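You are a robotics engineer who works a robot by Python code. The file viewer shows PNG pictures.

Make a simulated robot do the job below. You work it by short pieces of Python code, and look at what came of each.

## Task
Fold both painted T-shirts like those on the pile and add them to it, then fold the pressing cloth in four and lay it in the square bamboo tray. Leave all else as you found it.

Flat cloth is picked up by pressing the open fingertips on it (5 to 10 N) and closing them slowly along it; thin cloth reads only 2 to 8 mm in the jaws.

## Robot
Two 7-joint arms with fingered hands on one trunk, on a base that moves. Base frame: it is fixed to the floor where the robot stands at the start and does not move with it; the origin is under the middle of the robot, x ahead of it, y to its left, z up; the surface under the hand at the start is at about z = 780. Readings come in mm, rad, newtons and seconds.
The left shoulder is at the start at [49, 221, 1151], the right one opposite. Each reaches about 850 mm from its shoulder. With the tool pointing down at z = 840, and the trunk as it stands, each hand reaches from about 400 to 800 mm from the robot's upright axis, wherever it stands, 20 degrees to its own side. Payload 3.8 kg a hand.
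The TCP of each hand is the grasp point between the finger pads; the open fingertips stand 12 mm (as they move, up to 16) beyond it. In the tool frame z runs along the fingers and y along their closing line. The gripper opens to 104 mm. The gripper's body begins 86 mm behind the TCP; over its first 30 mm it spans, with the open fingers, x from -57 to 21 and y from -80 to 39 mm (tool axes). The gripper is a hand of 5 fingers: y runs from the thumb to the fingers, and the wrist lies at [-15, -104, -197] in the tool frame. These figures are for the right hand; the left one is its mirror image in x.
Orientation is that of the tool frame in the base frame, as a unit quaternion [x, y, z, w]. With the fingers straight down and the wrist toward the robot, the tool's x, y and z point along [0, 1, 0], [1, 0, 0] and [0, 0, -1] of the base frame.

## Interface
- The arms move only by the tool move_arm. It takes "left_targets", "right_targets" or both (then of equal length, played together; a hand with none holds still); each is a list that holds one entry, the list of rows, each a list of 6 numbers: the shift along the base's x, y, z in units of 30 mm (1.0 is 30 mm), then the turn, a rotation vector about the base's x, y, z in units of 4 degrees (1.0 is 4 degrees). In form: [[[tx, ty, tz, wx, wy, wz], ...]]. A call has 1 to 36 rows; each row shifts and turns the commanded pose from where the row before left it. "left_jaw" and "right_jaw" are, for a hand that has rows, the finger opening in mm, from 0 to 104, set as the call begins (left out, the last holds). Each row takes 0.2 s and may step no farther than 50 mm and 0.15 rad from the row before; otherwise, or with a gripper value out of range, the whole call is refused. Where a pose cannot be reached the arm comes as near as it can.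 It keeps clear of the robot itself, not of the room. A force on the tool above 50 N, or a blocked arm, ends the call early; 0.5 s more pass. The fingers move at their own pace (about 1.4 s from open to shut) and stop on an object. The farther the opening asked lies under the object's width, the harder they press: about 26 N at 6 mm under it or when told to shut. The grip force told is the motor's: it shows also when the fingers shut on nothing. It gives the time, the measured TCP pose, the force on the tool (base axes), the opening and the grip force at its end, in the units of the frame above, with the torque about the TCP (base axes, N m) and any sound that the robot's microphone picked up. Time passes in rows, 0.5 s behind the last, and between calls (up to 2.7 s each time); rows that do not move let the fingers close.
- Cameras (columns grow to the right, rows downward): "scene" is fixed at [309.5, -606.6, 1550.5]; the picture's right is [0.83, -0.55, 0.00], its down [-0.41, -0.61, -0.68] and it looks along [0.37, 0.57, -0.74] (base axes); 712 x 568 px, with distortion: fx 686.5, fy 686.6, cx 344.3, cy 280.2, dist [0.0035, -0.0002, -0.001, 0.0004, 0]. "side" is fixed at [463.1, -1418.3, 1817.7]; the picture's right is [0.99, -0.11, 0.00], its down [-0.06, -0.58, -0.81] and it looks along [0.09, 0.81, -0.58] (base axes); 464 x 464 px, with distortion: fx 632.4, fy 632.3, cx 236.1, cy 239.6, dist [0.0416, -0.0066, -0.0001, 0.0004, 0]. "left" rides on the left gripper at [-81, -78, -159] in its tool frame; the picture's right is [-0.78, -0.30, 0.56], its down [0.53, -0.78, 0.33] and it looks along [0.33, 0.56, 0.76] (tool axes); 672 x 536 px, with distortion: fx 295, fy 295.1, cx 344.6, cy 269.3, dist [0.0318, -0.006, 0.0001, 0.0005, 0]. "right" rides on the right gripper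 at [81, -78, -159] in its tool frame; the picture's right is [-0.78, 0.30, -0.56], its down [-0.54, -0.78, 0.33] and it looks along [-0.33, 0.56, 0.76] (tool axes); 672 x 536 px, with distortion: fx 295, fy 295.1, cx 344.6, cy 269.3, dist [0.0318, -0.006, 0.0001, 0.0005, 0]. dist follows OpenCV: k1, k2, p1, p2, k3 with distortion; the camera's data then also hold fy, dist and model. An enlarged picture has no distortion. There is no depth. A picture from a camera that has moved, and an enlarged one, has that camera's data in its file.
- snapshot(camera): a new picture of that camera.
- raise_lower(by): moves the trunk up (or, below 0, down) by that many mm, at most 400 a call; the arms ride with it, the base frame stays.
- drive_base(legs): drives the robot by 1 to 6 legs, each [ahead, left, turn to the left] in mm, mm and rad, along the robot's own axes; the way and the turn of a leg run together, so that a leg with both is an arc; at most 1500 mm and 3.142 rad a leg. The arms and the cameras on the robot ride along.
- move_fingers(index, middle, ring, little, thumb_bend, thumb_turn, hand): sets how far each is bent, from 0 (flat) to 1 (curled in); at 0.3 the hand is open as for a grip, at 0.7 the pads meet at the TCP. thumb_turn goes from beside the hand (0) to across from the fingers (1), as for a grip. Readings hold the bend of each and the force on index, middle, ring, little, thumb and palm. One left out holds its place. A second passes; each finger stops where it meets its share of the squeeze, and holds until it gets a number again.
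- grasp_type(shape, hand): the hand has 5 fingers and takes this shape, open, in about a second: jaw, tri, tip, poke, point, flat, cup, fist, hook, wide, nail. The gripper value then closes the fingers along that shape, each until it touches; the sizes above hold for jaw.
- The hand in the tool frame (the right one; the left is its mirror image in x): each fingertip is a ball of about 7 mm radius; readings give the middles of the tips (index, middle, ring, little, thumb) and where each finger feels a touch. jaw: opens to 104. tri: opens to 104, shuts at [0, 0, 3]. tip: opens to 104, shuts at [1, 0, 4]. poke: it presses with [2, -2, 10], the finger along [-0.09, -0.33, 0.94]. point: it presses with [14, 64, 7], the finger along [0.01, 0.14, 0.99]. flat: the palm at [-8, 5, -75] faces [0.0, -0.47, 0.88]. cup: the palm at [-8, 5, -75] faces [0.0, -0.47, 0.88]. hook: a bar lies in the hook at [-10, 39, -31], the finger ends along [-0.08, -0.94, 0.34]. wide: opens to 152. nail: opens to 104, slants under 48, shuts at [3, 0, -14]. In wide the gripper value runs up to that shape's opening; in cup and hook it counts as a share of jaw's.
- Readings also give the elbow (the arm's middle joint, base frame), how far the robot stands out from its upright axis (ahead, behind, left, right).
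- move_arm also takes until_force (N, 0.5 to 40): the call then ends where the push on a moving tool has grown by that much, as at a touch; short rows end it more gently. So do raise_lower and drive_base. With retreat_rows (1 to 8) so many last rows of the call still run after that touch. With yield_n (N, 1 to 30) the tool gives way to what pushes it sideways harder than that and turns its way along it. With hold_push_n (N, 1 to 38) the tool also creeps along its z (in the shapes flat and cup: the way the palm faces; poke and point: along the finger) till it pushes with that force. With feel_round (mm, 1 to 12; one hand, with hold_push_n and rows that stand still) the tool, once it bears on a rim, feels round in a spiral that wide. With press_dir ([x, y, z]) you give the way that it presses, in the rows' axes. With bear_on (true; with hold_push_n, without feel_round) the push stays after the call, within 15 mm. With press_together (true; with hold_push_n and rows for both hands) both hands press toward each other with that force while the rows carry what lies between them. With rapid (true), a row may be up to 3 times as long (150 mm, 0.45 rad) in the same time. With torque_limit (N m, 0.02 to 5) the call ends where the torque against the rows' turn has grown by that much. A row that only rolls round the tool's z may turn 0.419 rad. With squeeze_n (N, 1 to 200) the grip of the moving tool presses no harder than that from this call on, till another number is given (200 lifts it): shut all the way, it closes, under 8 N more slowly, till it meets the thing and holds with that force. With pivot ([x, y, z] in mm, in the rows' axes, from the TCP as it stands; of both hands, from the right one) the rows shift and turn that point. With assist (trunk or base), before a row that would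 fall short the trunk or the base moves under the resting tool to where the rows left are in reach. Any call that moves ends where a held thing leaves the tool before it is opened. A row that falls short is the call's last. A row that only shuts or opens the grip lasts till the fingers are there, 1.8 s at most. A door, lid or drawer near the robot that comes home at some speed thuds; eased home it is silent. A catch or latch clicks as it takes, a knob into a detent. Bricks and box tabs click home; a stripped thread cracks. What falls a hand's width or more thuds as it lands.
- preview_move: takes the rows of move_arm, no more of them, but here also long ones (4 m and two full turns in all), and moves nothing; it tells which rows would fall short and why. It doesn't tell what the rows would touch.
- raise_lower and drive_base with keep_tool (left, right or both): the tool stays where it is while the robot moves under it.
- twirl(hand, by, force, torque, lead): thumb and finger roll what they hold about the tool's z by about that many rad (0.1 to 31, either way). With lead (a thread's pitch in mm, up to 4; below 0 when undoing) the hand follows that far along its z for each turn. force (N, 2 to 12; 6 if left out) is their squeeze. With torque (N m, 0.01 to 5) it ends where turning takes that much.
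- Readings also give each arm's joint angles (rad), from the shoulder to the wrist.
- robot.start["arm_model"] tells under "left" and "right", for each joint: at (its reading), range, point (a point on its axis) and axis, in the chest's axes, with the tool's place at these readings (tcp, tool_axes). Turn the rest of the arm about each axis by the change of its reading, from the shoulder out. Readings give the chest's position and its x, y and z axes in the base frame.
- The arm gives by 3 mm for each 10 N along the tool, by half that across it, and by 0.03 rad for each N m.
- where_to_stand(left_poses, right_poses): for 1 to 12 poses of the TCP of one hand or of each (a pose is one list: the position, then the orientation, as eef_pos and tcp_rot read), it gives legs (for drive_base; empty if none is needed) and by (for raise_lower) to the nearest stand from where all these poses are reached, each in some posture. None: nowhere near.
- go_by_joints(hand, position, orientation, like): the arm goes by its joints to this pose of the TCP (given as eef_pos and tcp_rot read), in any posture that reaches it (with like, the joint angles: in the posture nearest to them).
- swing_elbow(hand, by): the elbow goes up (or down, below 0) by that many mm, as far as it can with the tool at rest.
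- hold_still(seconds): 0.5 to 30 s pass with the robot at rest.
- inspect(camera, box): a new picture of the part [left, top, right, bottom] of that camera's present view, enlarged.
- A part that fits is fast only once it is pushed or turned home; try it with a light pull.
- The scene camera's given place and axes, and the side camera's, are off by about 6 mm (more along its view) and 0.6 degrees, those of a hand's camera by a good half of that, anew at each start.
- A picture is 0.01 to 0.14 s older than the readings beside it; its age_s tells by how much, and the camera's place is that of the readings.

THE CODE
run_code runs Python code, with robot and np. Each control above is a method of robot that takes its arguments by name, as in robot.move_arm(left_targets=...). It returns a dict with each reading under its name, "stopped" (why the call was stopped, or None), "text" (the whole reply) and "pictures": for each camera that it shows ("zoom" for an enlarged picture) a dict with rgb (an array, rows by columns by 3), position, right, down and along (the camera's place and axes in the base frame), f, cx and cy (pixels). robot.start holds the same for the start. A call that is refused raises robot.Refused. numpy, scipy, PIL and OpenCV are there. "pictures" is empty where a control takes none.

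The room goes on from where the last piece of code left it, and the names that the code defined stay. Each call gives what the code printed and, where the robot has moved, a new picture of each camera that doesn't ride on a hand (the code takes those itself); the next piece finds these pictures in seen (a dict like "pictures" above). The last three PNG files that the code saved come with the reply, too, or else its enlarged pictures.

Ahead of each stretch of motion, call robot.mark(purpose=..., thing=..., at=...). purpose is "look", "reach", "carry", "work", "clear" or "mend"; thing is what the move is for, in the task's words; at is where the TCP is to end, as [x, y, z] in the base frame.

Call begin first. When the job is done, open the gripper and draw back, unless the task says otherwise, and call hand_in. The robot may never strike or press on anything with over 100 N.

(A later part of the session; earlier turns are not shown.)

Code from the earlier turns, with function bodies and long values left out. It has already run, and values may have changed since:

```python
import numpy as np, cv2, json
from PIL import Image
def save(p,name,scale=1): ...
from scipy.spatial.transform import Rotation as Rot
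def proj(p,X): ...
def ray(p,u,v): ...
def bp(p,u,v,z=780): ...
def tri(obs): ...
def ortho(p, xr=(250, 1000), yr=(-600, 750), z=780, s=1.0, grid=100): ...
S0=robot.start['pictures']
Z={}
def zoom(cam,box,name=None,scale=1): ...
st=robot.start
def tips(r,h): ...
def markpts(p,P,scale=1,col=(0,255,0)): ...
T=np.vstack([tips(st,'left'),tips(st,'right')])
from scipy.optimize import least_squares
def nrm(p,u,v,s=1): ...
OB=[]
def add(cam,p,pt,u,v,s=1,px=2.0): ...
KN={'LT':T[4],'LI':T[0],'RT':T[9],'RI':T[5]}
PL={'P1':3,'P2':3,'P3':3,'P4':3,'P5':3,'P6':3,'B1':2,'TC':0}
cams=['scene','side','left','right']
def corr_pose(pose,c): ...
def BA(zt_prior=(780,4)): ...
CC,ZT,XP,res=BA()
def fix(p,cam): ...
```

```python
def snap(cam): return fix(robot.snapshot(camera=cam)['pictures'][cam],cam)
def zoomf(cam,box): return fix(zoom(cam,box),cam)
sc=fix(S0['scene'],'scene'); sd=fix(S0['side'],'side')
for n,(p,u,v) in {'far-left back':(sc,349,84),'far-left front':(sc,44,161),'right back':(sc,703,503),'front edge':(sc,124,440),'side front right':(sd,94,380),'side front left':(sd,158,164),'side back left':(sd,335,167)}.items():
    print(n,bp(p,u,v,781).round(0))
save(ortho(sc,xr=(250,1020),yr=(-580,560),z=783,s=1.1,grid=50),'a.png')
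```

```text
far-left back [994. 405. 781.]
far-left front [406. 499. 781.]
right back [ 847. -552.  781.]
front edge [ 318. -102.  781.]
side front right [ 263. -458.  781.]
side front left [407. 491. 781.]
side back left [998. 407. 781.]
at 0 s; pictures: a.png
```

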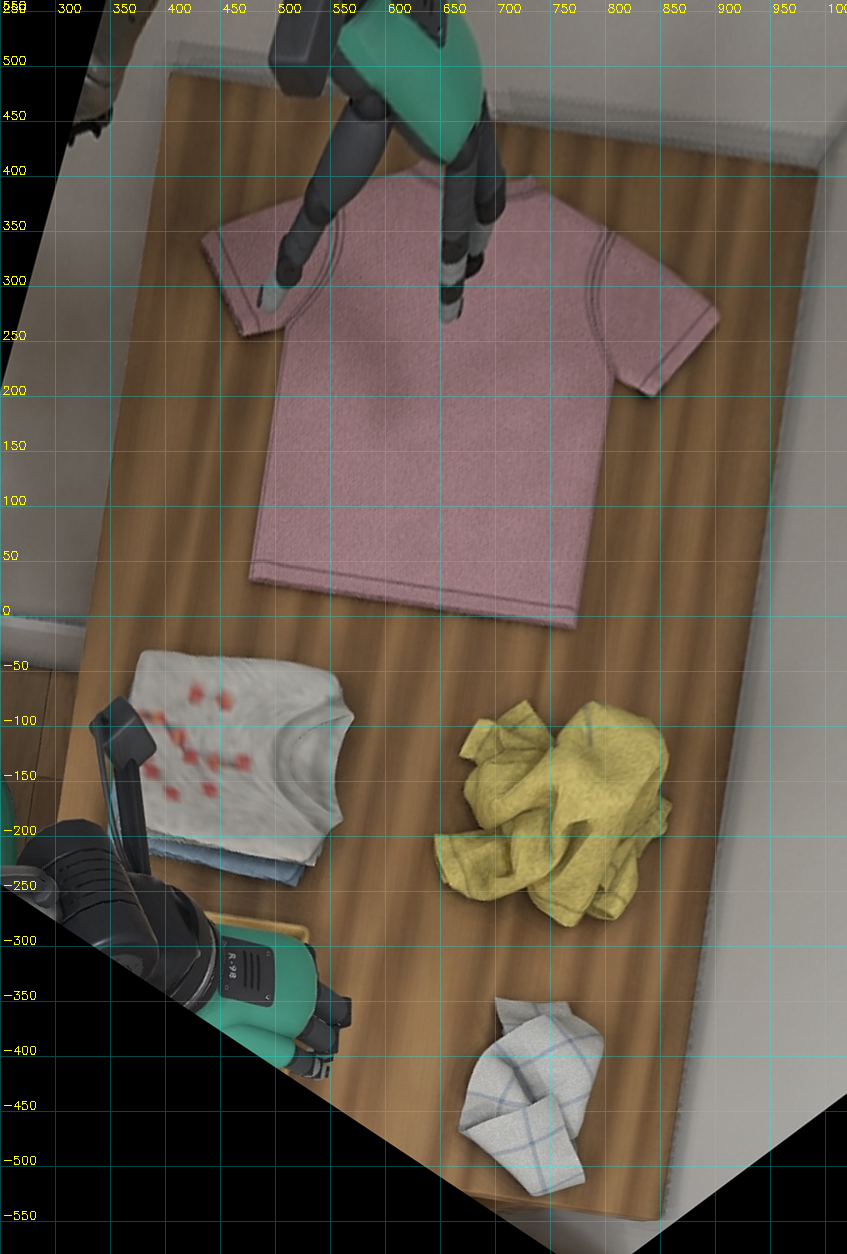

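```python
TH=np.radians(-8.6)
RT=Rot.from_euler('z',TH).as_matrix()
def W(u,v,z=0): return RT@np.array([u,v,z],float)
def U(X): return (np.array(X,float)@RT)
for n,v in XP.items(): print(n,U(v).round(0))
X,r=tri([(sc,671,152),(sd,353,184)]); print('rail end',U(X).round(0),r)
X,r=tri([(sc,706,124),(sd,386,181)]); print('rail base',U(X).round(0),r)
def bpy(p,u,v,y):
    d=ray(p,u,v); t=(y-p['position'][1])/d[1]; return p['position']+t*d
for n,(u,v,y) in {'knee':(73,243,-90),'knee2':(86,312,-90),'base front':(106,352,0),'chest':(50,100,0),'belly':(44,160,0)}.items(): print(n,bpy(sd,u,v,y).round(0))
def Rtool(yaw=0,pitch=0,roll=0):
    # yaw about z in table axes (deg); pitch>0: fingers point forward (wrist lower); roll about closing line
    R0=Rot.from_matrix(np.array([[0,1,0],[1,0,0],[0,0,-1]],float).T)
    return Rot.from_euler('z',TH+np.radians(yaw))*Rot.from_euler('y',-np.radians(pitch))*Rot.from_euler('x',np.radians(roll))*R0
def pose(u,v,z,yaw=0,pitch=0,roll=0): return list(W(u,v,z))+list(Rtool(yaw,pitch,roll).as_quat())
r=robot.where_to_stand(left_poses=[pose(410,365,792),pose(820,365,792)],right_poses=[pose(480,120,792),pose(750,120,792)]); print(r['text'])
r=robot.preview_move(left_targets=[[[0,5,-3,0,0,0]]]); print(r)
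save(zoom('side',[0,0,200,420]),'a.png',2)
save(zoom('scene',[0,380,220,568]),'b.png')
```

```text
B1 [ 549. -167.  786.]
C1 [572. -26. 812.]
C2 [ 575. -118.  815.]
K1 [ 745. -239.  781.]
LI [552. 120. 993.]
LT [435. 108. 993.]
P1 [465. 104. 784.]
P2 [764. 103. 784.]
P3 [378. 399. 785.]
P4 [428. 320. 785.]
P5 [853. 400. 785.]
P6 [802. 319. 785.]
RI [ 540. -337.  957.]
RT [ 424. -361.  957.]
TC [ 921. -419.  782.]
Y1 [ 667. -101.  784.]
rail end [ 858. -236. 1178.] [0.9 0.9]
rail base [ 927. -210. 1170.] [0. 0.]
knee [197. -90. 884.]
knee2 [198. -90. 652.]
base front [218.   0. 405.]
chest [ 186.    0. 1227.]
belly [ 146.    0. 1074.]
legs: [[75.0, -150.0, 0.0]]
by: -200.0
{'stopped': None, 'text': 'every row is in reach\nleft fingertips at the last pose, as now bent (base frame): [[563.0, 186.0, 903.0], [564.0, 203.0, 902.0], [565.0, 220.0, 906.0], [562.0, 235.0, 925.0], [446.0, 192.0, 904.0]]', 'every row is in reach': '', 'left fingertips at the last pose, as now bent (base frame)': [[563.0, 186.0, 903.0], [564.0, 203.0, 902.0], [565.0, 220.0, 906.0], [562.0, 235.0, 925.0], [446.0, 192.0, 904.0]], 'pictures': {}}
at 0 s; pictures: scene, side, a.png, b.png
```

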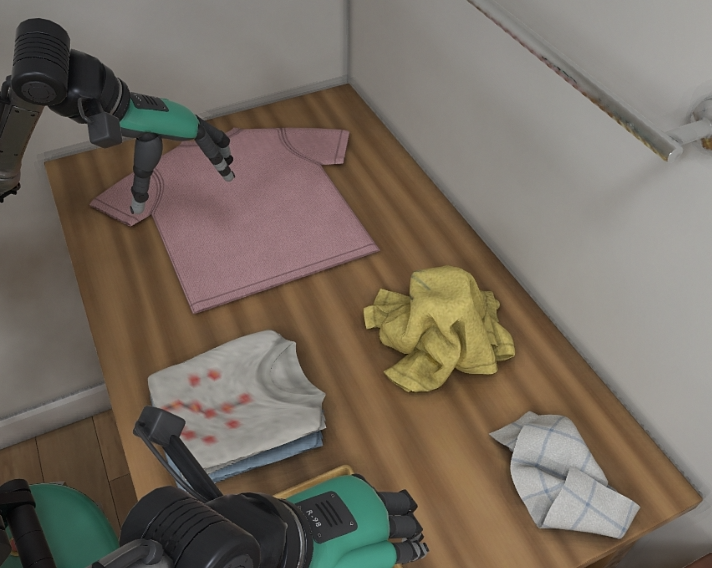

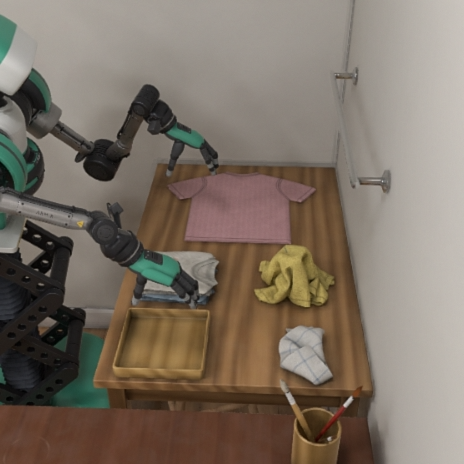

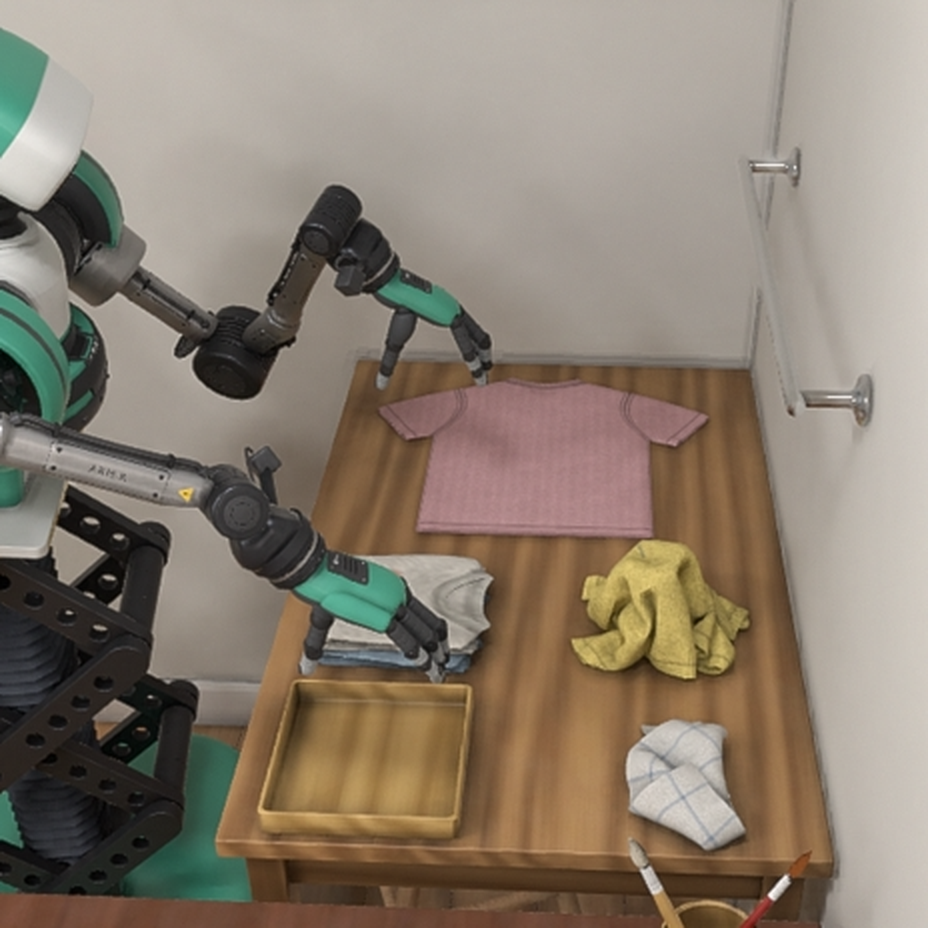

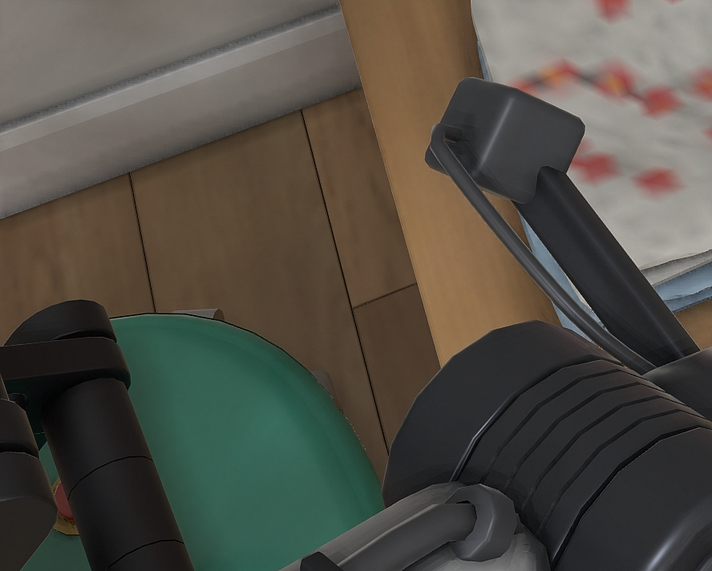

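```python
AM=st['arm_model']
def chest_of(r): return np.array(r['chest position']),np.array(r['chest axes']).T
def fk(h,q,ch):
    m=AM[h];R=np.eye(3);t=np.zeros(3);pts=[];axs=[]
    for i in range(7):
        a=np.array(m['axis'][i]);a=a/np.linalg.norm(a);p=np.array(m['point'][i])
        pts.append(R@p+t);axs.append(R@a)
        th=q[i]-m['at'][i];K=np.array([[0,-a[2],a[1]],[a[2],0,-a[0]],[-a[1],a[0],0]])
        Ri=np.eye(3)+np.sin(th)*K+(1-np.cos(th))*K@K
        t=R@(p-Ri@p)+t;R=R@Ri
    P=R@np.array(m['tcp'])+t;M=R@np.array(m['tool_axes']).T
    c,C=ch
    return C@P+c,C@M,np.array(pts)@C.T+c,np.array(axs)@C.T
ch0=chest_of(st)
for h in('left','right'):
    P,M,pts,ax=fk(h,st[h+'_joint angles'],ch0);print(P.round(1),pts.round(0).tolist())
    print(np.linalg.norm(pts[3]-pts[1]),np.linalg.norm(pts[5]-pts[3]),M.T@(pts[5]-P))
def ik_all(h,P,Rm,ch,n=36):
    # solutions over the elbow's swivel; returns list of (q,elbow,margin)
    m=AM[h];lo,hi=np.array(m['range']).T;out=[]
    rng=np.random.default_rng(0)
    for k in range(n):
        q=lo+(hi-lo)*(0.15+0.7*rng.random(7))
        for it in range(60):
            p,M,pts,ax=fk(h,q,ch)
            e=np.r_[(P-p)/300,Rot.from_matrix(Rm@M.T).as_rotvec()]
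            if np.linalg.norm(e)<2e-3: out.append((q.copy(),pts[3],np.minimum(q-lo,hi-q)));break
            J=np.vstack([(np.cross(ax,p-pts)/300).T,ax.T])
            dq=J.T@np.linalg.solve(J@J.T+1e-3*np.eye(6),e);dq*=min(1,0.5/np.abs(dq).max())
            q=np.clip(q+dq,lo,hi)
    return out
def chest_at(u,v,dz,head=0):
    c0,C0=ch0;Rz=Rot.from_euler('z',TH+np.radians(head)).as_matrix()
    return W(u,v,0)+Rz@np.array([9.7,0,c0[2]+dz]),Rz@C0
def report(h,u,v,z,ch,yaw=0,pitch=0,roll=0,n=14):
    s=ik_all(h,W(u,v,z),Rtool(yaw,pitch,roll).as_matrix(),ch,n)
    if not s: print(h,(u,v,z,yaw,pitch),'NONE');return
    s.sort(key=lambda a:-np.delete(a[2],3).min())
    E=np.array([U(a[1]) for a in s])
    print(h,(u,v,z,yaw,pitch),'n',len(s),'best q',s[0][0].round(2),'elb',E[0].round(0),'elb v',E[:,1].min().round(),E[:,1].max().round(),'z',E[:,2].min().round(),E[:,2].max().round())
import time;t0=time.time()
for stand in[(90,60,0),(90,60,-80)]:
    ch=chest_at(*stand);print(stand)
    for a in[('left',410,365,792),('left',650,365,792),('left',820,365,792),('left',580,365,792),('right',480,120,792),('right',750,120,792)]:
        report(*a,ch)
print(time.time()-t0)
```

```text
[503.9  41.5 996.2] [[49.0, 152.0, 1151.0], [49.0, 221.0, 1151.0], [106.0, 226.0, 1085.0], [259.0, 223.0, 946.0], [321.0, 166.0, 1016.0], [400.0, 56.0, 1194.0], [433.0, 57.0, 1150.0]]
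293.47245807168736 329.2827257715554 [  14.97982321 -104.41278383 -197.23687025]
[ 423.6 -420.2  959.6] [[49.0, -153.0, 1151.0], [49.0, -222.0, 1151.0], [34.0, -293.0, 1200.0], [28.0, -469.0, 1307.0], [129.0, -476.0, 1266.0], [319.0, -435.0, 1157.0], [352.0, -435.0, 1113.0]]
293.4888763559589 329.3107667138961 [ -15.05636654 -104.43935391 -197.19853865]
(90, 60, 0)
left (410, 365, 792, 0, 0) n 7 best q [ 1.4   1.81 -2.    2.51  0.29 -0.75  1.26] elb [  93.  571. 1153.] elb v 202.0 571.0 z 883.0 1153.0
left (650, 365, 792, 0, 0) n 10 best q [ 0.95  1.11 -1.1   1.73  0.79 -0.88  0.76] elb [ 260.  531. 1055.] elb v 184.0 531.0 z 880.0 1254.0
left (820, 365, 792, 0, 0) n 7 best q [ 1.46  0.51 -1.66  0.65  1.46 -0.64  0.24] elb [ 400.  397. 1083.] elb v 266.0 397.0 z 1007.0 1129.0
left (580, 365, 792, 0, 0) n 9 best q [ 1.11  1.33 -1.4   2.    0.7  -0.82  1.  ] elb [ 222.  558. 1100.] elb v 182.0 558.0 z 866.0 1241.0
right (480, 120, 792, 0, 0) n 7 best q [ 1.06  0.32 -1.53  1.98  0.29 -1.67  1.56] elb [ 369. -224.  980.] elb v -224.0 -30.0 z 871.0 980.0
right (750, 120, 792, 0, 0) n 8 best q [ 1.33 -0.05 -1.42  0.8  -2.51  1.03 -2.11] elb [ 410. -118. 1048.] elb v -118.0 -40.0 z 986.0 1048.0
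(90, 60, -80)
left (410, 365, 792, 0, 0) NONE
left (650, 365, 792, 0, 0) n 8 best q [ 0.75  1.04 -0.63  1.83  0.82 -1.17  0.58] elb [252. 524. 951.] elb v 183.0 524.0 z 817.0 1208.0
left (820, 365, 792, 0, 0) n 8 best q [ 1.33  0.55 -0.99  0.84  0.95 -0.98  0.22] elb [388. 413. 989.] elb v 239.0 413.0 z 935.0 1100.0
left (580, 365, 792, 0, 0) n 6 best q [ 0.74  1.36 -0.79  2.11  0.88 -1.03  0.82] elb [ 202.  562. 1016.] elb v 370.0 562.0 z 799.0 1259.0
right (480, 120, 792, 0, 0) n 6 best q [ 1.23  0.3  -1.46  2.08 -2.65  1.8  -1.56] elb [ 396. -220.  943.] elb v -220.0 -29.0 z 800.0 943.0
right (750, 120, 792, 0, 0) n 8 best q [ 1.43  0.02 -1.36  0.96 -2.45  1.2  -2.13] elb [ 422. -137.  997.] elb v -137.0 -40.0 z 918.0 997.0
7.52668023109436
at 0 s; pictures: none, as the robot has not moved
```

```python
def orthoT(p,ur=(300,950),vr=(-450,580),z=783,s=1.0,grid=50):
    us=np.arange(ur[0],ur[1],1/s); vs=np.arange(vr[1],vr[0],-1/s)
    UU,VV=np.meshgrid(us,vs)
    X=np.stack([UU.ravel(),VV.ravel(),np.full(UU.size,z)],-1)@RT.T
    uv=proj(p,X).astype(np.float32)
    im=np.ascontiguousarray(cv2.remap(p['rgb'],uv[:,0].reshape(UU.shape),uv[:,1].reshape(UU.shape),cv2.INTER_CUBIC))
    if grid:
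        ov=im.copy()
        gu=range(int(np.ceil(ur[0]/grid)*grid),int(ur[1]),grid);gv=range(int(np.ceil(vr[0]/grid)*grid),int(vr[1]),grid)
        for x in gu: c=int(round((x-ur[0])*s)); cv2.line(ov,(c,0),(c,im.shape[0]),(0,255,255),1)
        for y in gv: c=int(round((vr[1]-y)*s)); cv2.line(ov,(0,c),(im.shape[1],c),(0,255,255),1)
        im=cv2.addWeighted(im,0.78,ov,0.22,0)
        for x in gu: c=int(round((x-ur[0])*s)); cv2.putText(im,str(x),(c+2,12),0,0.4,(255,255,0),1)
        for y in gv: c=int(round((vr[1]-y)*s)); cv2.putText(im,str(y),(2,c-2),0,0.4,(255,255,0),1)
    return im
kw=dict(ur=(330,610),vr=(-200,50),z=810,s=2.2,grid=20)
a=orthoT(fix(Z['sa'],'scene'),**kw);b=orthoT(fix(Z['l1'],'left'),**kw);c=orthoT(fix(Z['r1'],'right'),**kw);d=orthoT(fix(Z['s1'],'side'),**kw)
save(np.vstack([np.hstack([a,b]),np.hstack([c,d])]),'a.png')
print('skirting foot',U(bp(sc,0,380+219/3.236,0)).round(),U(bp(sc,360/3.236,380+88/3.236,0)).round())
X,r=tri([(fix(Z['sb'],'scene'),262,120),(fix(S0['left'],'left'),697,157) if False else (fix(S0['left'],'left'),697/1.5,160/1.5)]);print('yellow mound',U(X).round(),r)
save(zoom('left',[430,0,640,200]),'b.png',1.4)
save(zoom('right',[100,0,310,150]),'c.png',1.4)
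```

```text
skirting foot [-26. 562.   0.] [250. 561.   0.]
yellow mound [747. -23. 861.] [1.7 1.7]
at 0 s; pictures: a.png, b.png, c.png
```

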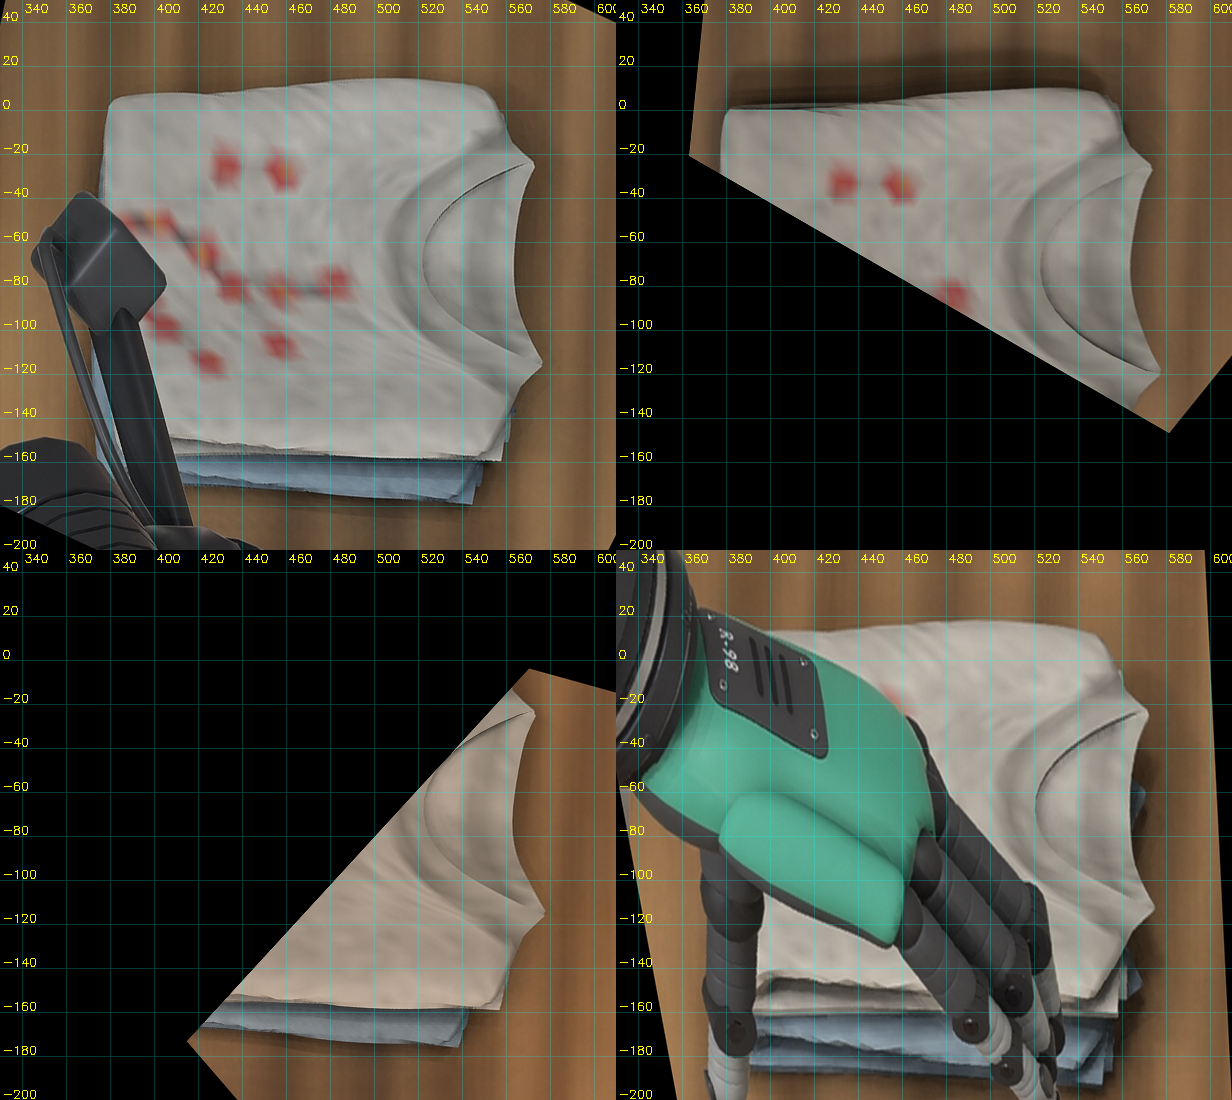

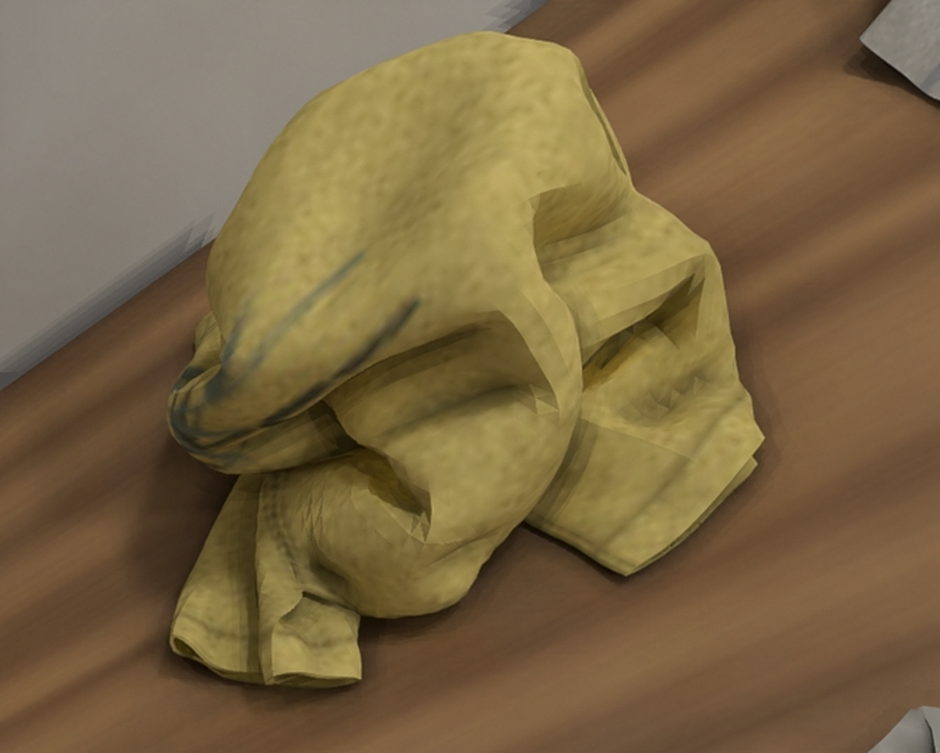

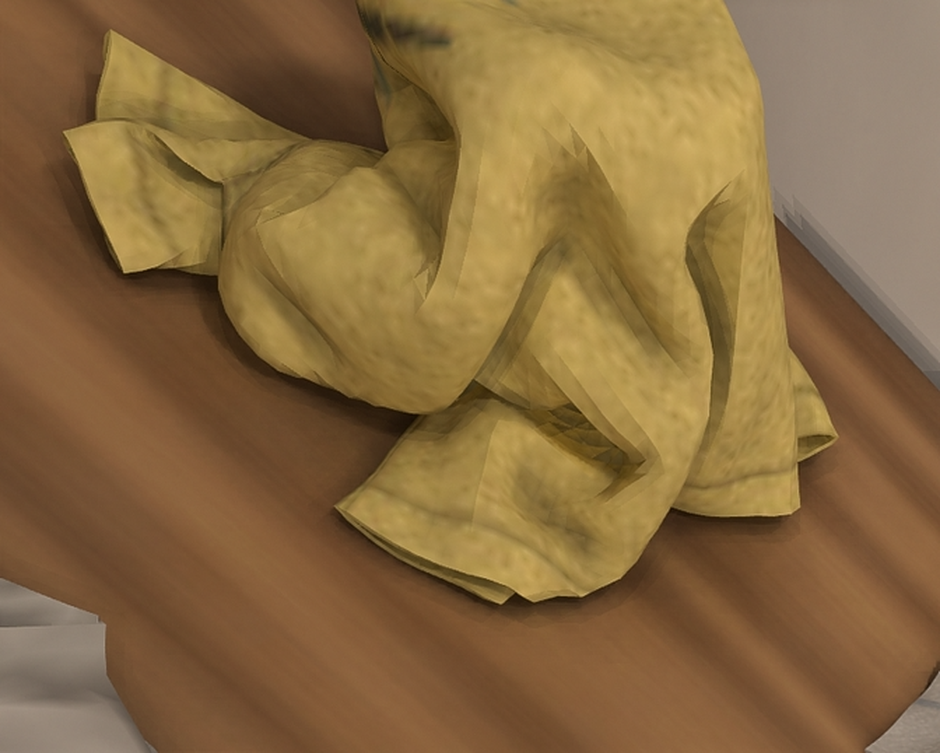

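```python
for stand in[(75,10,-60,8.6),(75,10,-100,3)]:
    ch=chest_at(*stand);print(stand)
    for a,y in[(('left',420,385,795),0),(('left',640,385,800),0),(('left',812,385,795),0),(('left',812,385,795),-15),(('right',485,122,795),0),(('right',745,122,795),10),(('left',680,125,795),-90),(('left',680,300,795),-90),(('right',550,125,795),90),(('right',550,300,795),90),(('left',540,-74,850),0)]:
        report(*a,ch,yaw=y,n=12)
```

```text
(75, 10, -60, 8.6)
left (420, 385, 795, 0, 0) n 10 best q [ 1.13  1.74 -1.39  2.35  0.89 -0.71  0.78] elb [  32.  523. 1107.] elb v 176.0 523.0 z 800.0 1289.0
left (640, 385, 800, 0, 0) n 8 best q [ 0.81  0.78 -0.55  1.56  0.81 -1.18  0.25] elb [216. 451. 936.] elb v 181.0 463.0 z 857.0 1175.0
left (812, 385, 795, 0, 0) NONE
left (812, 385, 795, -15, 0) NONE
right (485, 122, 795, 0, 0) n 5 best q [ 1.26  0.3  -1.49  1.97 -2.64  1.79 -1.47] elb [ 422. -219.  968.] elb v -219.0 -69.0 z 819.0 968.0
right (745, 122, 795, 10, 0) n 7 best q [ 1.2   0.02 -0.92  0.97  0.37 -1.22  0.73] elb [ 415. -145.  964.] elb v -163.0 -54.0 z 929.0 1001.0
left (680, 125, 795, -90, 0) n 6 best q [ 1.35  0.06 -0.84  0.55  1.43 -1.47 -1.4 ] elb [ 369.  273. 1006.] elb v 196.0 281.0 z 989.0 1091.0
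left (680, 300, 795, -90, 0) NONE
right (550, 125, 795, 90, 0) n 5 best q [ 0.96  0.34 -0.89  1.6   1.16 -1.31 -0.52] elb [ 385. -243.  912.] elb v -274.0 -65.0 z 859.0 1071.0
right (550, 300, 795, 90, 0) n 5 best q [ 1.51 -0.1  -1.6   0.96 -1.45  0.86  2.68] elb [ 426. -100. 1035.] elb v -100.0 -43.0 z 932.0 1042.0
left (540, -74, 850, 0, 0) n 7 best q [ 1.47  0.05 -1.49  1.69 -2.44  1.59 -1.71] elb [ 375.  264. 1023.] elb v 123.0 264.0 z 861.0 1023.0
(75, 10, -100, 3)
left (420, 385, 795, 0, 0) n 11 best q [ 1.18  1.98 -1.35  2.45  1.06 -0.69  0.71] elb [  25.  509. 1101.] elb v 152.0 509.0 z 763.0 1296.0
left (640, 385, 800, 0, 0) n 7 best q [ 0.78  1.   -0.51  1.68  0.93 -1.2   0.34] elb [223. 477. 930.] elb v 154.0 479.0 z 819.0 1148.0
left (812, 385, 795, 0, 0) n 8 best q [ 1.65  0.4  -1.76  0.36  1.84 -0.8  -0.15] elb [ 386.  336. 1028.] elb v 288.0 336.0 z 996.0 1033.0
left (812, 385, 795, -15, 0) NONE
right (485, 122, 795, 0, 0) n 5 best q [ 1.41  0.19 -1.51  1.93 -2.5   1.77 -1.48] elb [ 416. -219.  966.] elb v -219.0 -72.0 z 796.0 966.0
right (745, 122, 795, 10, 0) n 4 best q [ 1.48 -0.05 -1.33  0.82 -2.36  1.12 -2.32] elb [ 417. -149.  994.] elb v -149.0 -75.0 z 928.0 994.0
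left (680, 125, 795, -90, 0) n 5 best q [ 1.72  0.4  -1.81  0.89 -0.77  1.18  1.8 ] elb [ 388.  335. 1046.] elb v 230.0 335.0 z 918.0 1107.0
left (680, 300, 795, -90, 0) n 7 best q [ 1.75  0.52 -2.02  0.6  -0.53  1.42  1.43] elb [ 373.  369. 1049.] elb v 257.0 369.0 z 960.0 1069.0
right (550, 125, 795, 90, 0) n 6 best q [ 1.08  0.22 -0.93  1.52  1.21 -1.37 -0.52] elb [ 382. -235.  894.] elb v -266.0 -79.0 z 835.0 1194.0
right (550, 300, 795, 90, 0) n 3 best q [ 1.59 -0.26 -1.59  0.82  1.79 -0.93 -0.55] elb [ 402.  -89. 1017.] elb v -89.0 -67.0 z 948.0 1017.0
left (540, -74, 850, 0, 0) n 7 best q [ 1.56  0.16 -1.45  1.79 -2.35  1.66 -1.66] elb [ 401.  267. 1011.] elb v 109.0 267.0 z 828.0 1011.0
at 0 s; pictures: none, as the robot has not moved
```

```python
for x in (760,800,840,880,920):
    r=robot.where_to_stand(left_poses=[[x,221,795,.7071,.7071,0,0]]);print(x,r['text'].replace('\n',' '))
LAST={}
def show(r,hands=('left','right')):
    global LAST
    LAST=r
    print('t',r.get('clock'),'stopped',r['stopped'])
    for h in hands:
        if h+'_eef_pos' not in r: continue
        R=Rot.from_quat(r[h+'_tcp_rot']);M=RT.T@R.as_matrix()
        print(h,'uvz',U(r[h+'_eef_pos']).round(1),'yaw',round(np.degrees(np.arctan2(M[1,1],M[0,1])),1),'zaxis',M[:,2].round(2),'F',U(r[h+'_ft_force']).round(1),'w',r[h+'_grip_width'],'gf',r[h+'_grip_force'],'ff',r[h+'_finger forces'])
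        print('   elbow',U(r[h+'_elbow']).round(),'q',np.round(r[h+'_joint angles'],2).tolist(),'tips',r[h+'_fingertips'])
robot.mark(purpose='reach',thing='pink T-shirt',at=list(W(420,385,800)))
r=robot.raise_lower(by=-100);show(r);print(r['chest position'],r['chest axes'],r['stands out'],r['trunk travel left (down, up)'])
```

```text
760 legs: [[75.0, 0.0, 0.0]] by: -100.0
800 legs: [[75.0, 0.0, 0.0]] by: -200.0
840 legs: [[75.0, 0.0, 0.0], [0.0, 0.0, -0.262]] by: -200.0
880 legs: [[75.0, 0.0, 0.0], [0.0, 0.0, -0.262]] by: -200.0
920 legs: [[75.0, 0.0, 0.0], [0.0, 0.0, -0.262]] by: -200.0
t 1.8 stopped None
left uvz [491.5 116.8 897.6] yaw 8.6 zaxis [ 0.  0. -1.] F [-0.6  0.   0.1] w 103.9 gf 0.0 ff [0.1, 0.0, 0.0, 0.0, 0.0, 0.0]
   elbow [280. 356. 894.] q [1.25, 0.38, -0.81, 2.12, 0.55, -2.01, 1.01] tips [[-5.5, 58.4, 2.8], [11.3, 58.4, 3.1], [27.0, 59.6, 0.3], [43.1, 57.0, -19.1], [0.0, -59.3, 2.1]]
right uvz [ 481.4 -352.7  860.9] yaw 8.8 zaxis [ 0. -0. -1.] F [-1.1 -0.3  0.2] w 103.7 gf 0.1 ff [0.0, 0.0, 0.1, 0.0, 0.0, 0.0]
   elbow [  80. -462. 1177.] q [0.91, 2.21, -0.84, 2.28, 1.68, -0.55, 0.36] tips [[6.1, 58.2, 3.5], [-11.6, 58.9, 4.2], [-28.1, 58.9, -1.0], [-43.0, 56.7, -18.9], [-0.2, -59.1, 2.4]]
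[49.0, 1.1, 1047.5] [[0.9611, 0.0, -0.2763], [0.0, 1.0, 0.0], [0.2763, 0.0, 0.9611]] [580.0, 330.0, 376.0, 538.0] [-129.0, 328.0]
at 2 s; pictures: scene, side
```

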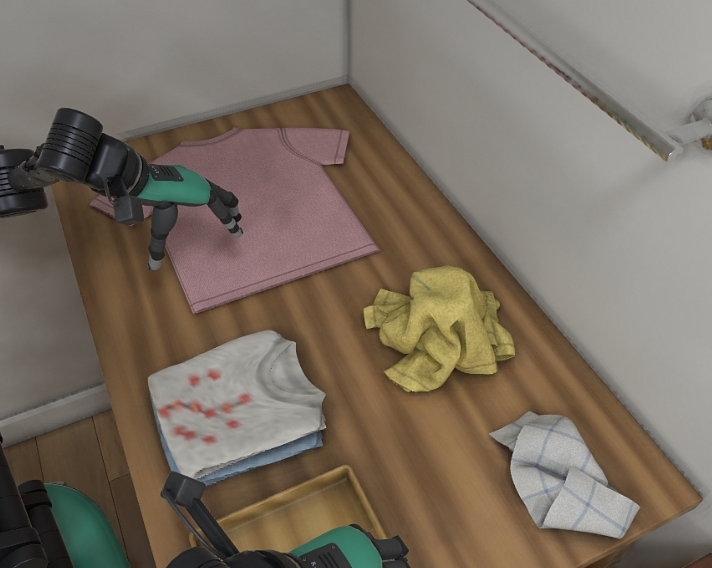

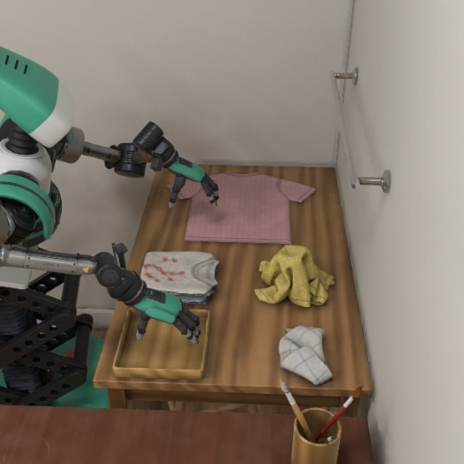

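```python
from scipy.interpolate import PchipInterpolator
from scipy.spatial.transform import Slerp
def cur(h,r=None):
    r=r or LAST; return np.array(r[h+'_eef_pos'],float),Rot.from_quat(r[h+'_tcp_rot'])
def wp(u,v,z,yaw=0,pitch=0,roll=0): return (W(u,v,z),Rtool(yaw,pitch,roll))
def sample(P0,wps,n,ease=True,knots=None):
    Ps=[P0]+list(wps);X=np.array([p[0] for p in Ps]);Rs=Rot.concatenate([p[1] for p in Ps])
    if knots is None:
        d=[max(np.linalg.norm(X[i+1]-X[i]),250*(Rs[i+1]*Rs[i].inv()).magnitude(),1e-3) for i in range(len(Ps)-1)]
        k=np.r_[0,np.cumsum(d)];k/=k[-1]
    else: k=np.array(knots,float)
    t=np.linspace(0,1,n+1)
    if ease: t=0.45*t+0.55*(1-np.cos(np.pi*t))/2
    t=np.clip(t,0,1)
    Xs=PchipInterpolator(k,X)(t);Rr=Slerp(k,Rs)(t)
    return [(Xs[i],Rr[i]) for i in range(n+1)]
def torows(S):
    return [list(np.round((b[0]-a[0])/30,5))+list(np.round(np.degrees((b[1]*a[1].inv()).as_rotvec())/4,5)) for a,b in zip(S[:-1],S[1:])]
def okrows(rows,mm=48,rad=0.145):
    A=np.array(rows);return (np.linalg.norm(A[:,:3],axis=1)*30).max()<=mm and np.radians(np.linalg.norm(A[:,3:],axis=1)*4).max()<=rad
def plan(L=None,R=None,mm=35,rad=0.14,n=None,ease=True,knots=None,still=0):
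    out={}
    for N in ([n] if n else range(1,200)):
        out={h+'_targets':[torows(sample(cur(h),w,N,ease,knots))] for h,w in(('left',L),('right',R)) if w}
        if all(okrows(v[0],mm,rad) for v in out.values()): break
    for v in out.values(): v[0]+=[[0]*6]*still
    return out
def prev(pl):
    t=robot.preview_move(**pl)['text'];print('rows',len(list(pl.values())[0][0]),'|',' / '.join(l for l in t.split('\n') if 'fingertips at' not in l));return t
def go(pl,**kw):
    r=robot.move_arm(**pl,**kw);show(r,[k.split('_')[0] for k in pl]);return r
def basepose(r=None):
    return np.array((r or LAST)['robot x, y, heading'],float)
def asif(w,u0,v0,head):
    x,y,a=basepose();d=Rot.from_euler('z',a-(TH+np.radians(head)))
    return (np.array([x,y,0])+d.apply(w[0]-W(u0,v0,0)),d*w[1])
def legto(u0,v0,head):
    x,y,a=basepose();d=Rot.from_euler('z',-a).apply(W(u0,v0,0)-np.array([x,y,0]));return [float(d[0]),float(d[1]),float(TH+np.radians(head)-a)]
for stand in[(50,-5,3),(45,0,5)]:
    f=lambda *a:asif(wp(*a),*stand)
    prev(plan(L=[f(450,350,860),f(420,385,830),f(420,385,797),f(530,385,890),f(640,385,805),f(812,385,840),f(812,385,797)],mm=60))
    prev(plan(R=[f(490,-100,880),f(485,122,840),f(485,122,797),f(580,122,830),f(745,122,830),f(745,122,797)],mm=60))
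```

```text
rows 25 | every row is in reach
rows 25 | right hand would fall short: row 6, 7, 8, 9, 10, 12, 13, 14, 15, 16, 17, 18, 19, 20, 21, 22, 23, 24, 25 (row 6: joint 4 at its end (1 is at the shoulder); short by 22.0 mm and 0.0 rad; the last pose is in reach with the trunk moved by -50.0 mm; with assist the robot looks for a place from which the rows are in reach)
rows 25 | every row is in reach
rows 25 | right hand would fall short: row 6, 7, 8, 9, 10, 12, 13, 14, 15, 16, 17, 18, 19, 20, 21, 22, 23, 24, 25 (row 6: joint 4 at its end (1 is at the shoulder); short by 23.0 mm and 0.0 rad; another posture of the arm reaches the last pose; with assist the robot looks for a place from which the rows are in reach)
at 2 s; pictures: scene, side
```

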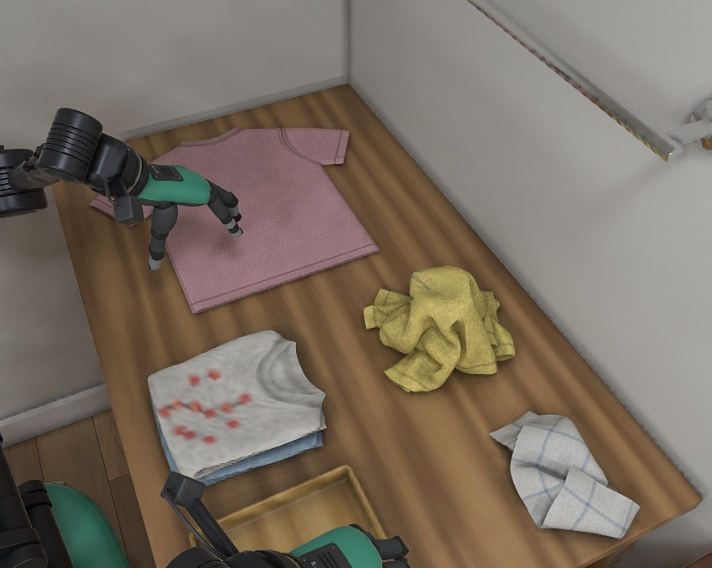

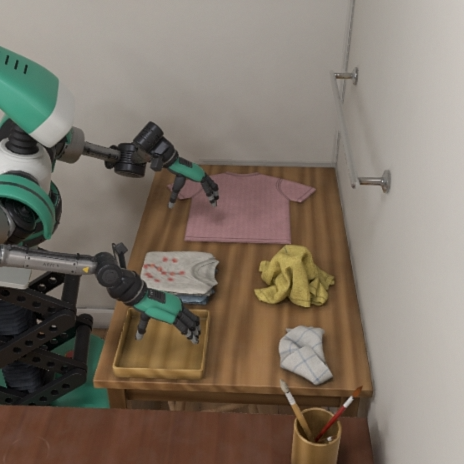

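```python
for stand in[(48,0,4)]:
    f=lambda *a:asif(wp(*a),*stand)
    for yaw in (0,15,30):
        print('yaw',yaw)
        prev(plan(R=[f(580,-250,880,yaw),f(570,-80,880,yaw),f(500,100,850,yaw),f(485,122,797,yaw),f(580,122,830,yaw),f(745,122,830,yaw),f(745,122,797,yaw)],mm=60))
ch=chest_of(LAST)
print(U(ch[0]))
```

```text
yaw 0
rows 22 | right hand would fall short: row 11, 12, 13, 14, 15, 16, 17, 18, 19, 20, 21, 22 (row 11: joint 1, 2 at its end (1 is at the shoulder); short by 26.0 mm and 0.0 rad; another posture of the arm reaches the last pose; with assist the robot looks for a place from which the rows are in reach)
yaw 15
rows 22 | right hand would fall short: row 12, 13, 14, 15, 16, 17, 18, 19, 20, 21, 22 (row 12: the arm would meet the other arm; short by 33.0 mm and 0.0 rad; another posture of the arm reaches the last pose; with assist the robot looks for a place from which the rows are in reach)
yaw 30
rows 22 | right hand would fall short: row 12, 13, 14, 15, 16, 17, 18, 19, 20, 21, 22 (row 12: the arm would meet the other arm; short by 8.0 mm and 0.0 rad; another posture of the arm reaches the last pose; with assist the robot looks for a place from which the rows are in reach)
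[  48.28457379    8.41486385 1047.5       ]
at 2 s; pictures: scene, side
```

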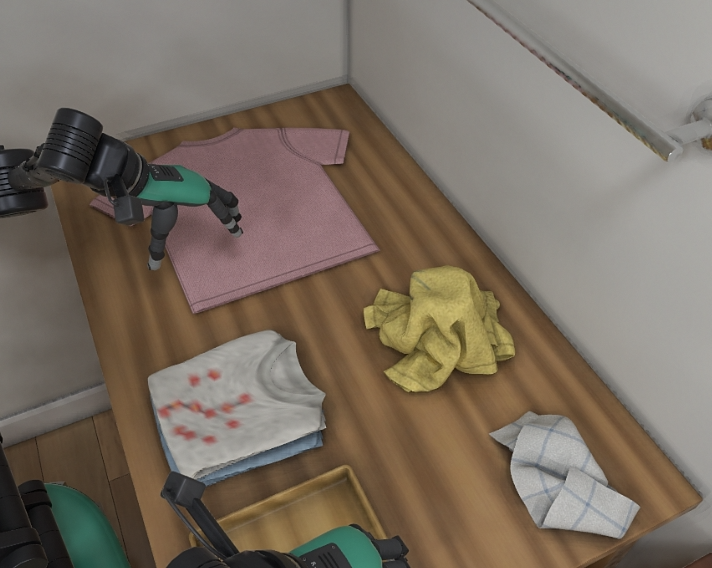

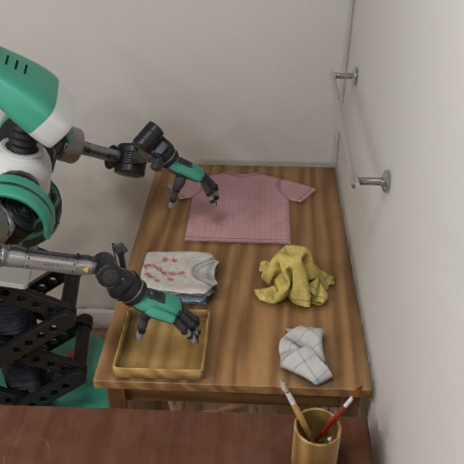

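```python
stand=(48,0,4)
f=lambda *a:asif(wp(*a),*stand)
for yaw in (0,10,20,30):
    print('yaw',yaw)
    prev(plan(L=[f(470,330,880),f(440,380,850),f(425,385,830),f(420,385,797),f(530,385,890),f(640,385,805),f(812,385,840),f(812,385,797)],R=[f(580,-250,880,yaw),f(570,-80,880,yaw),f(500,100,850,yaw),f(485,122,797,yaw),f(535,122,840,yaw),f(580,122,800,yaw),f(745,122,830,yaw),f(745,122,797,yaw)],mm=60,knots=np.linspace(0,1,9),ease=False))
```

```text
yaw 0
Traceback (most recent call last):
  File "code15", line 6, in <module>
    prev(plan(L=[f(470,330,880),f(440,380,850),f(425,385,830),f(420,385,797),f(530,385,890),f(640,385,805),f(812,385,840),f(812,385,797)],R=[f(580,-250,880,yaw),f(570,-80,880,yaw),f(500,100,850,yaw),f(485,122,797,yaw),f(535,122,840,yaw),f(580,122,800,yaw),f(745,122,830,yaw),f(745,122,797,yaw)],mm=60,knots=np.linspace(0,1,9),ease=False))
    ~~~~^^^^^^^^^^^^^^^^^^^^^^^^^^^^^^^^^^^^^^^^^^^^^^^^^^^^^^^^^^^^^^^^^^^^^^^^^^^^^^^^^^^^^^^^^^^^^^^^^^^^^^^^^^^^^^^^^^^^^^^^^^^^^^^^^^^^^^^^^^^^^^^^^^^^^^^^^^^^^^^^^^^^^^^^^^^^^^^^^^^^^^^^^^^^^^^^^^^^^^^^^^^^^^^^^^^^^^^^^^^^^^^^^^^^^^^^^^^^^^^^^^^^^^^^^^^^^^^^^^^^^^^^^^^^^^^^^^^^^^^^^^^^^^^^^^^^^^^^^^^^^^^^^^^^^^^^^^^^^^^^^^^^^^^^^^
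  File "code13", line 30, in prev
    t=robot.preview_move(**pl)['text'];print('rows',len(list(pl.values())[0][0]),'|',' / '.join(l for l in t.split('\n') if 'fingertips at' not in l));return t
      ~~~~~~~~~~~~~~~~~~^^^^^^
Refused: the rows must be a list of 1 to 36 entries
at 2 s; pictures: none, as the robot has not moved
```

```python
for yaw in (0,10,20,30):
    print('yaw',yaw)
    prev(plan(L=[f(470,330,880),f(440,380,850),f(425,385,830),f(420,385,797),f(530,385,890),f(640,385,805),f(812,385,840),f(812,385,797)],R=[f(580,-250,880,yaw),f(570,-80,880,yaw),f(500,100,850,yaw),f(485,122,797,yaw),f(535,122,840,yaw),f(580,122,800,yaw),f(745,122,830,yaw),f(745,122,797,yaw)],n=32,knots=np.linspace(0,1,9),ease=False))
```

```text
yaw 0
rows 32 | every row is in reach
yaw 10
rows 32 | every row is in reach
yaw 20
rows 32 | every row is in reach
yaw 30
rows 32 | every row is in reach
at 2 s; pictures: scene, side
```

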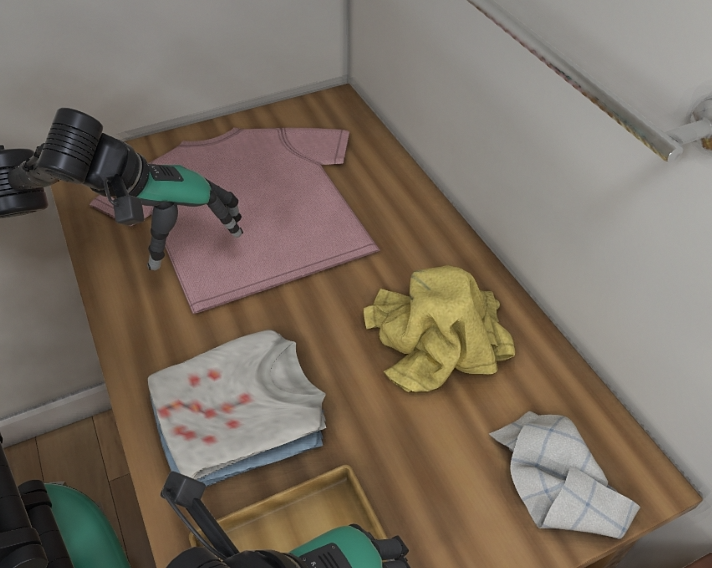

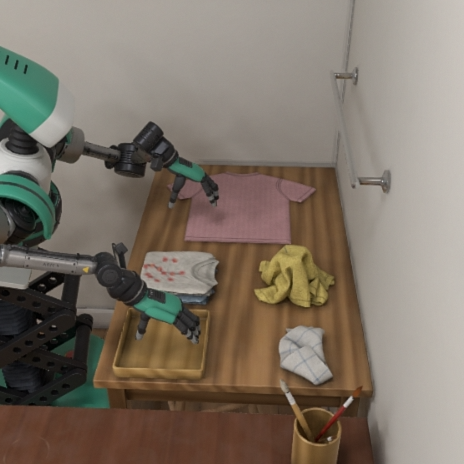

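```python
robot.mark(purpose='reach',thing='pink T-shirt',at=list(W(420,385,800)))
r=robot.drive_base(legs=[legto(48,-15,4)]);show(r);print(r['robot x, y, heading'],r['stands out'],r['chest position'])
pl=plan(L=[wp(470,320,885,4),wp(420,385,830)],R=[wp(570,-240,885,5),wp(555,-60,885,10),wp(487,120,830,10)],mm=48);prev(pl)
```

```text
t 3.2 stopped None
left uvz [548.9  57.7 895.4] yaw 4.1 zaxis [-0.  0. -1.] F [ 0.3 -0.1  0.7] w 103.9 gf 0.1 ff [0.0, 0.0, 0.0, 0.0, 0.0, 0.0]
   elbow [356. 312. 896.] q [1.25, 0.38, -0.81, 2.12, 0.55, -2.01, 1.01] tips [[-5.5, 58.4, 2.8], [11.3, 58.4, 3.1], [27.0, 59.6, 0.3], [43.1, 57.0, -19.1], [0.0, -59.3, 2.1]]
right uvz [ 503.8 -408.1  858.7] yaw 4.1 zaxis [-0.  0. -1.] F [0.5 0.1 0.2] w 103.7 gf 0.1 ff [0.0, 0.0, 0.0, 0.0, 0.0, 0.1]
   elbow [  99. -486. 1177.] q [0.91, 2.21, -0.84, 2.28, 1.67, -0.55, 0.36] tips [[6.1, 58.2, 3.5], [-11.6, 58.9, 4.2], [-28.1, 58.9, -1.0], [-43.0, 56.7, -18.9], [-0.2, -59.1, 2.4]]
[43.3, -27.4, -0.076] [582.0, 352.0, 375.0, 539.0] [95.7, -31.5, 1047.1]
rows 16 | every row is in reach
at 3 s; pictures: scene, side
```

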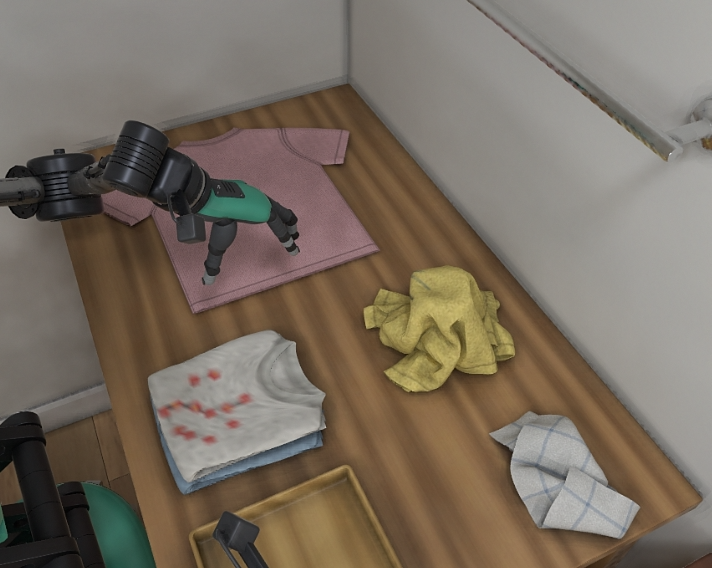

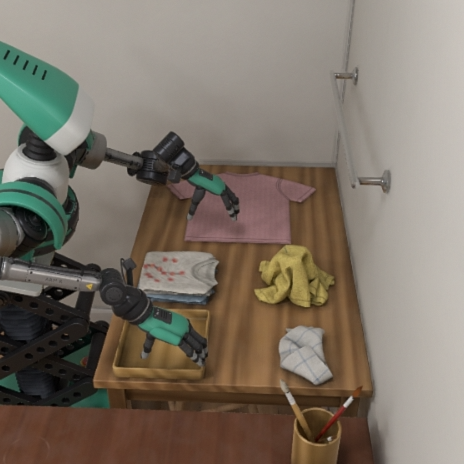

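```python
HIST={'R_start2':snap('right'),'L_start2':snap('left'),'sc_start2':snap('scene'),'sd_start2':snap('side')}
HIST['cloth_r']=zoomf('right',[250,80,450,260]); HIST['cloth_s']=zoomf('scene',[480,400,650,550])
robot.mark(purpose='reach',thing='pink T-shirt, near sleeve and hem corner',at=list(W(422,385,815)))
pl=plan(L=[wp(470,320,885,4),wp(422,385,815)],R=[wp(570,-240,885,5),wp(555,-60,885,8),wp(500,95,850,8),wp(489,123,815,8)],mm=48)
r=go(pl,left_jaw=40,right_jaw=28)
def hands(name='h.png',which=('left','right'),box=None):
    ims=[]
    for h in which:
        b=box or ([240,170,480,420] if h=='left' else [210,170,450,420])
        ims.append(zoom(h,b)['rgb'])
    save(np.hstack(ims),name)
hands()
```

```text
t 8.4 stopped None
left uvz [421.7 386.9 815.6] yaw 0.3 zaxis [ 0.01 -0.   -1.  ] F [ 0.1 -0.4  0. ] w 39.5 gf 0.1 ff [0.0, 0.1, 0.0, 0.0, 0.1, 0.1]
   elbow [ 34. 411. 845.] q [-0.19, 0.74, 0.75, 2.42, 1.02, -1.5, 0.12] tips [[-6.2, 26.4, 3.5], [10.8, 27.0, 4.4], [27.7, 27.6, 0.5], [42.1, 30.1, -13.2], [-0.2, -27.7, 3.0]]
right uvz [487.9 124.6 815.8] yaw 7.9 zaxis [ 0. -0. -1.] F [ 0.  -0.3  0.3] w 28.9 gf 0.0 ff [0.0, 0.0, 0.0, 0.0, 0.0, 0.1]
   elbow [ 446. -229.  998.] q [1.71, 0.16, -1.53, 1.93, 0.8, -1.7, 1.64] tips [[5.1, 21.1, 4.0], [-10.7, 21.2, 4.1], [-27.2, 20.9, -0.1], [-43.5, 23.7, -11.8], [-0.1, -21.5, 3.5]]
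at 8 s; pictures: scene, side, h.png
```

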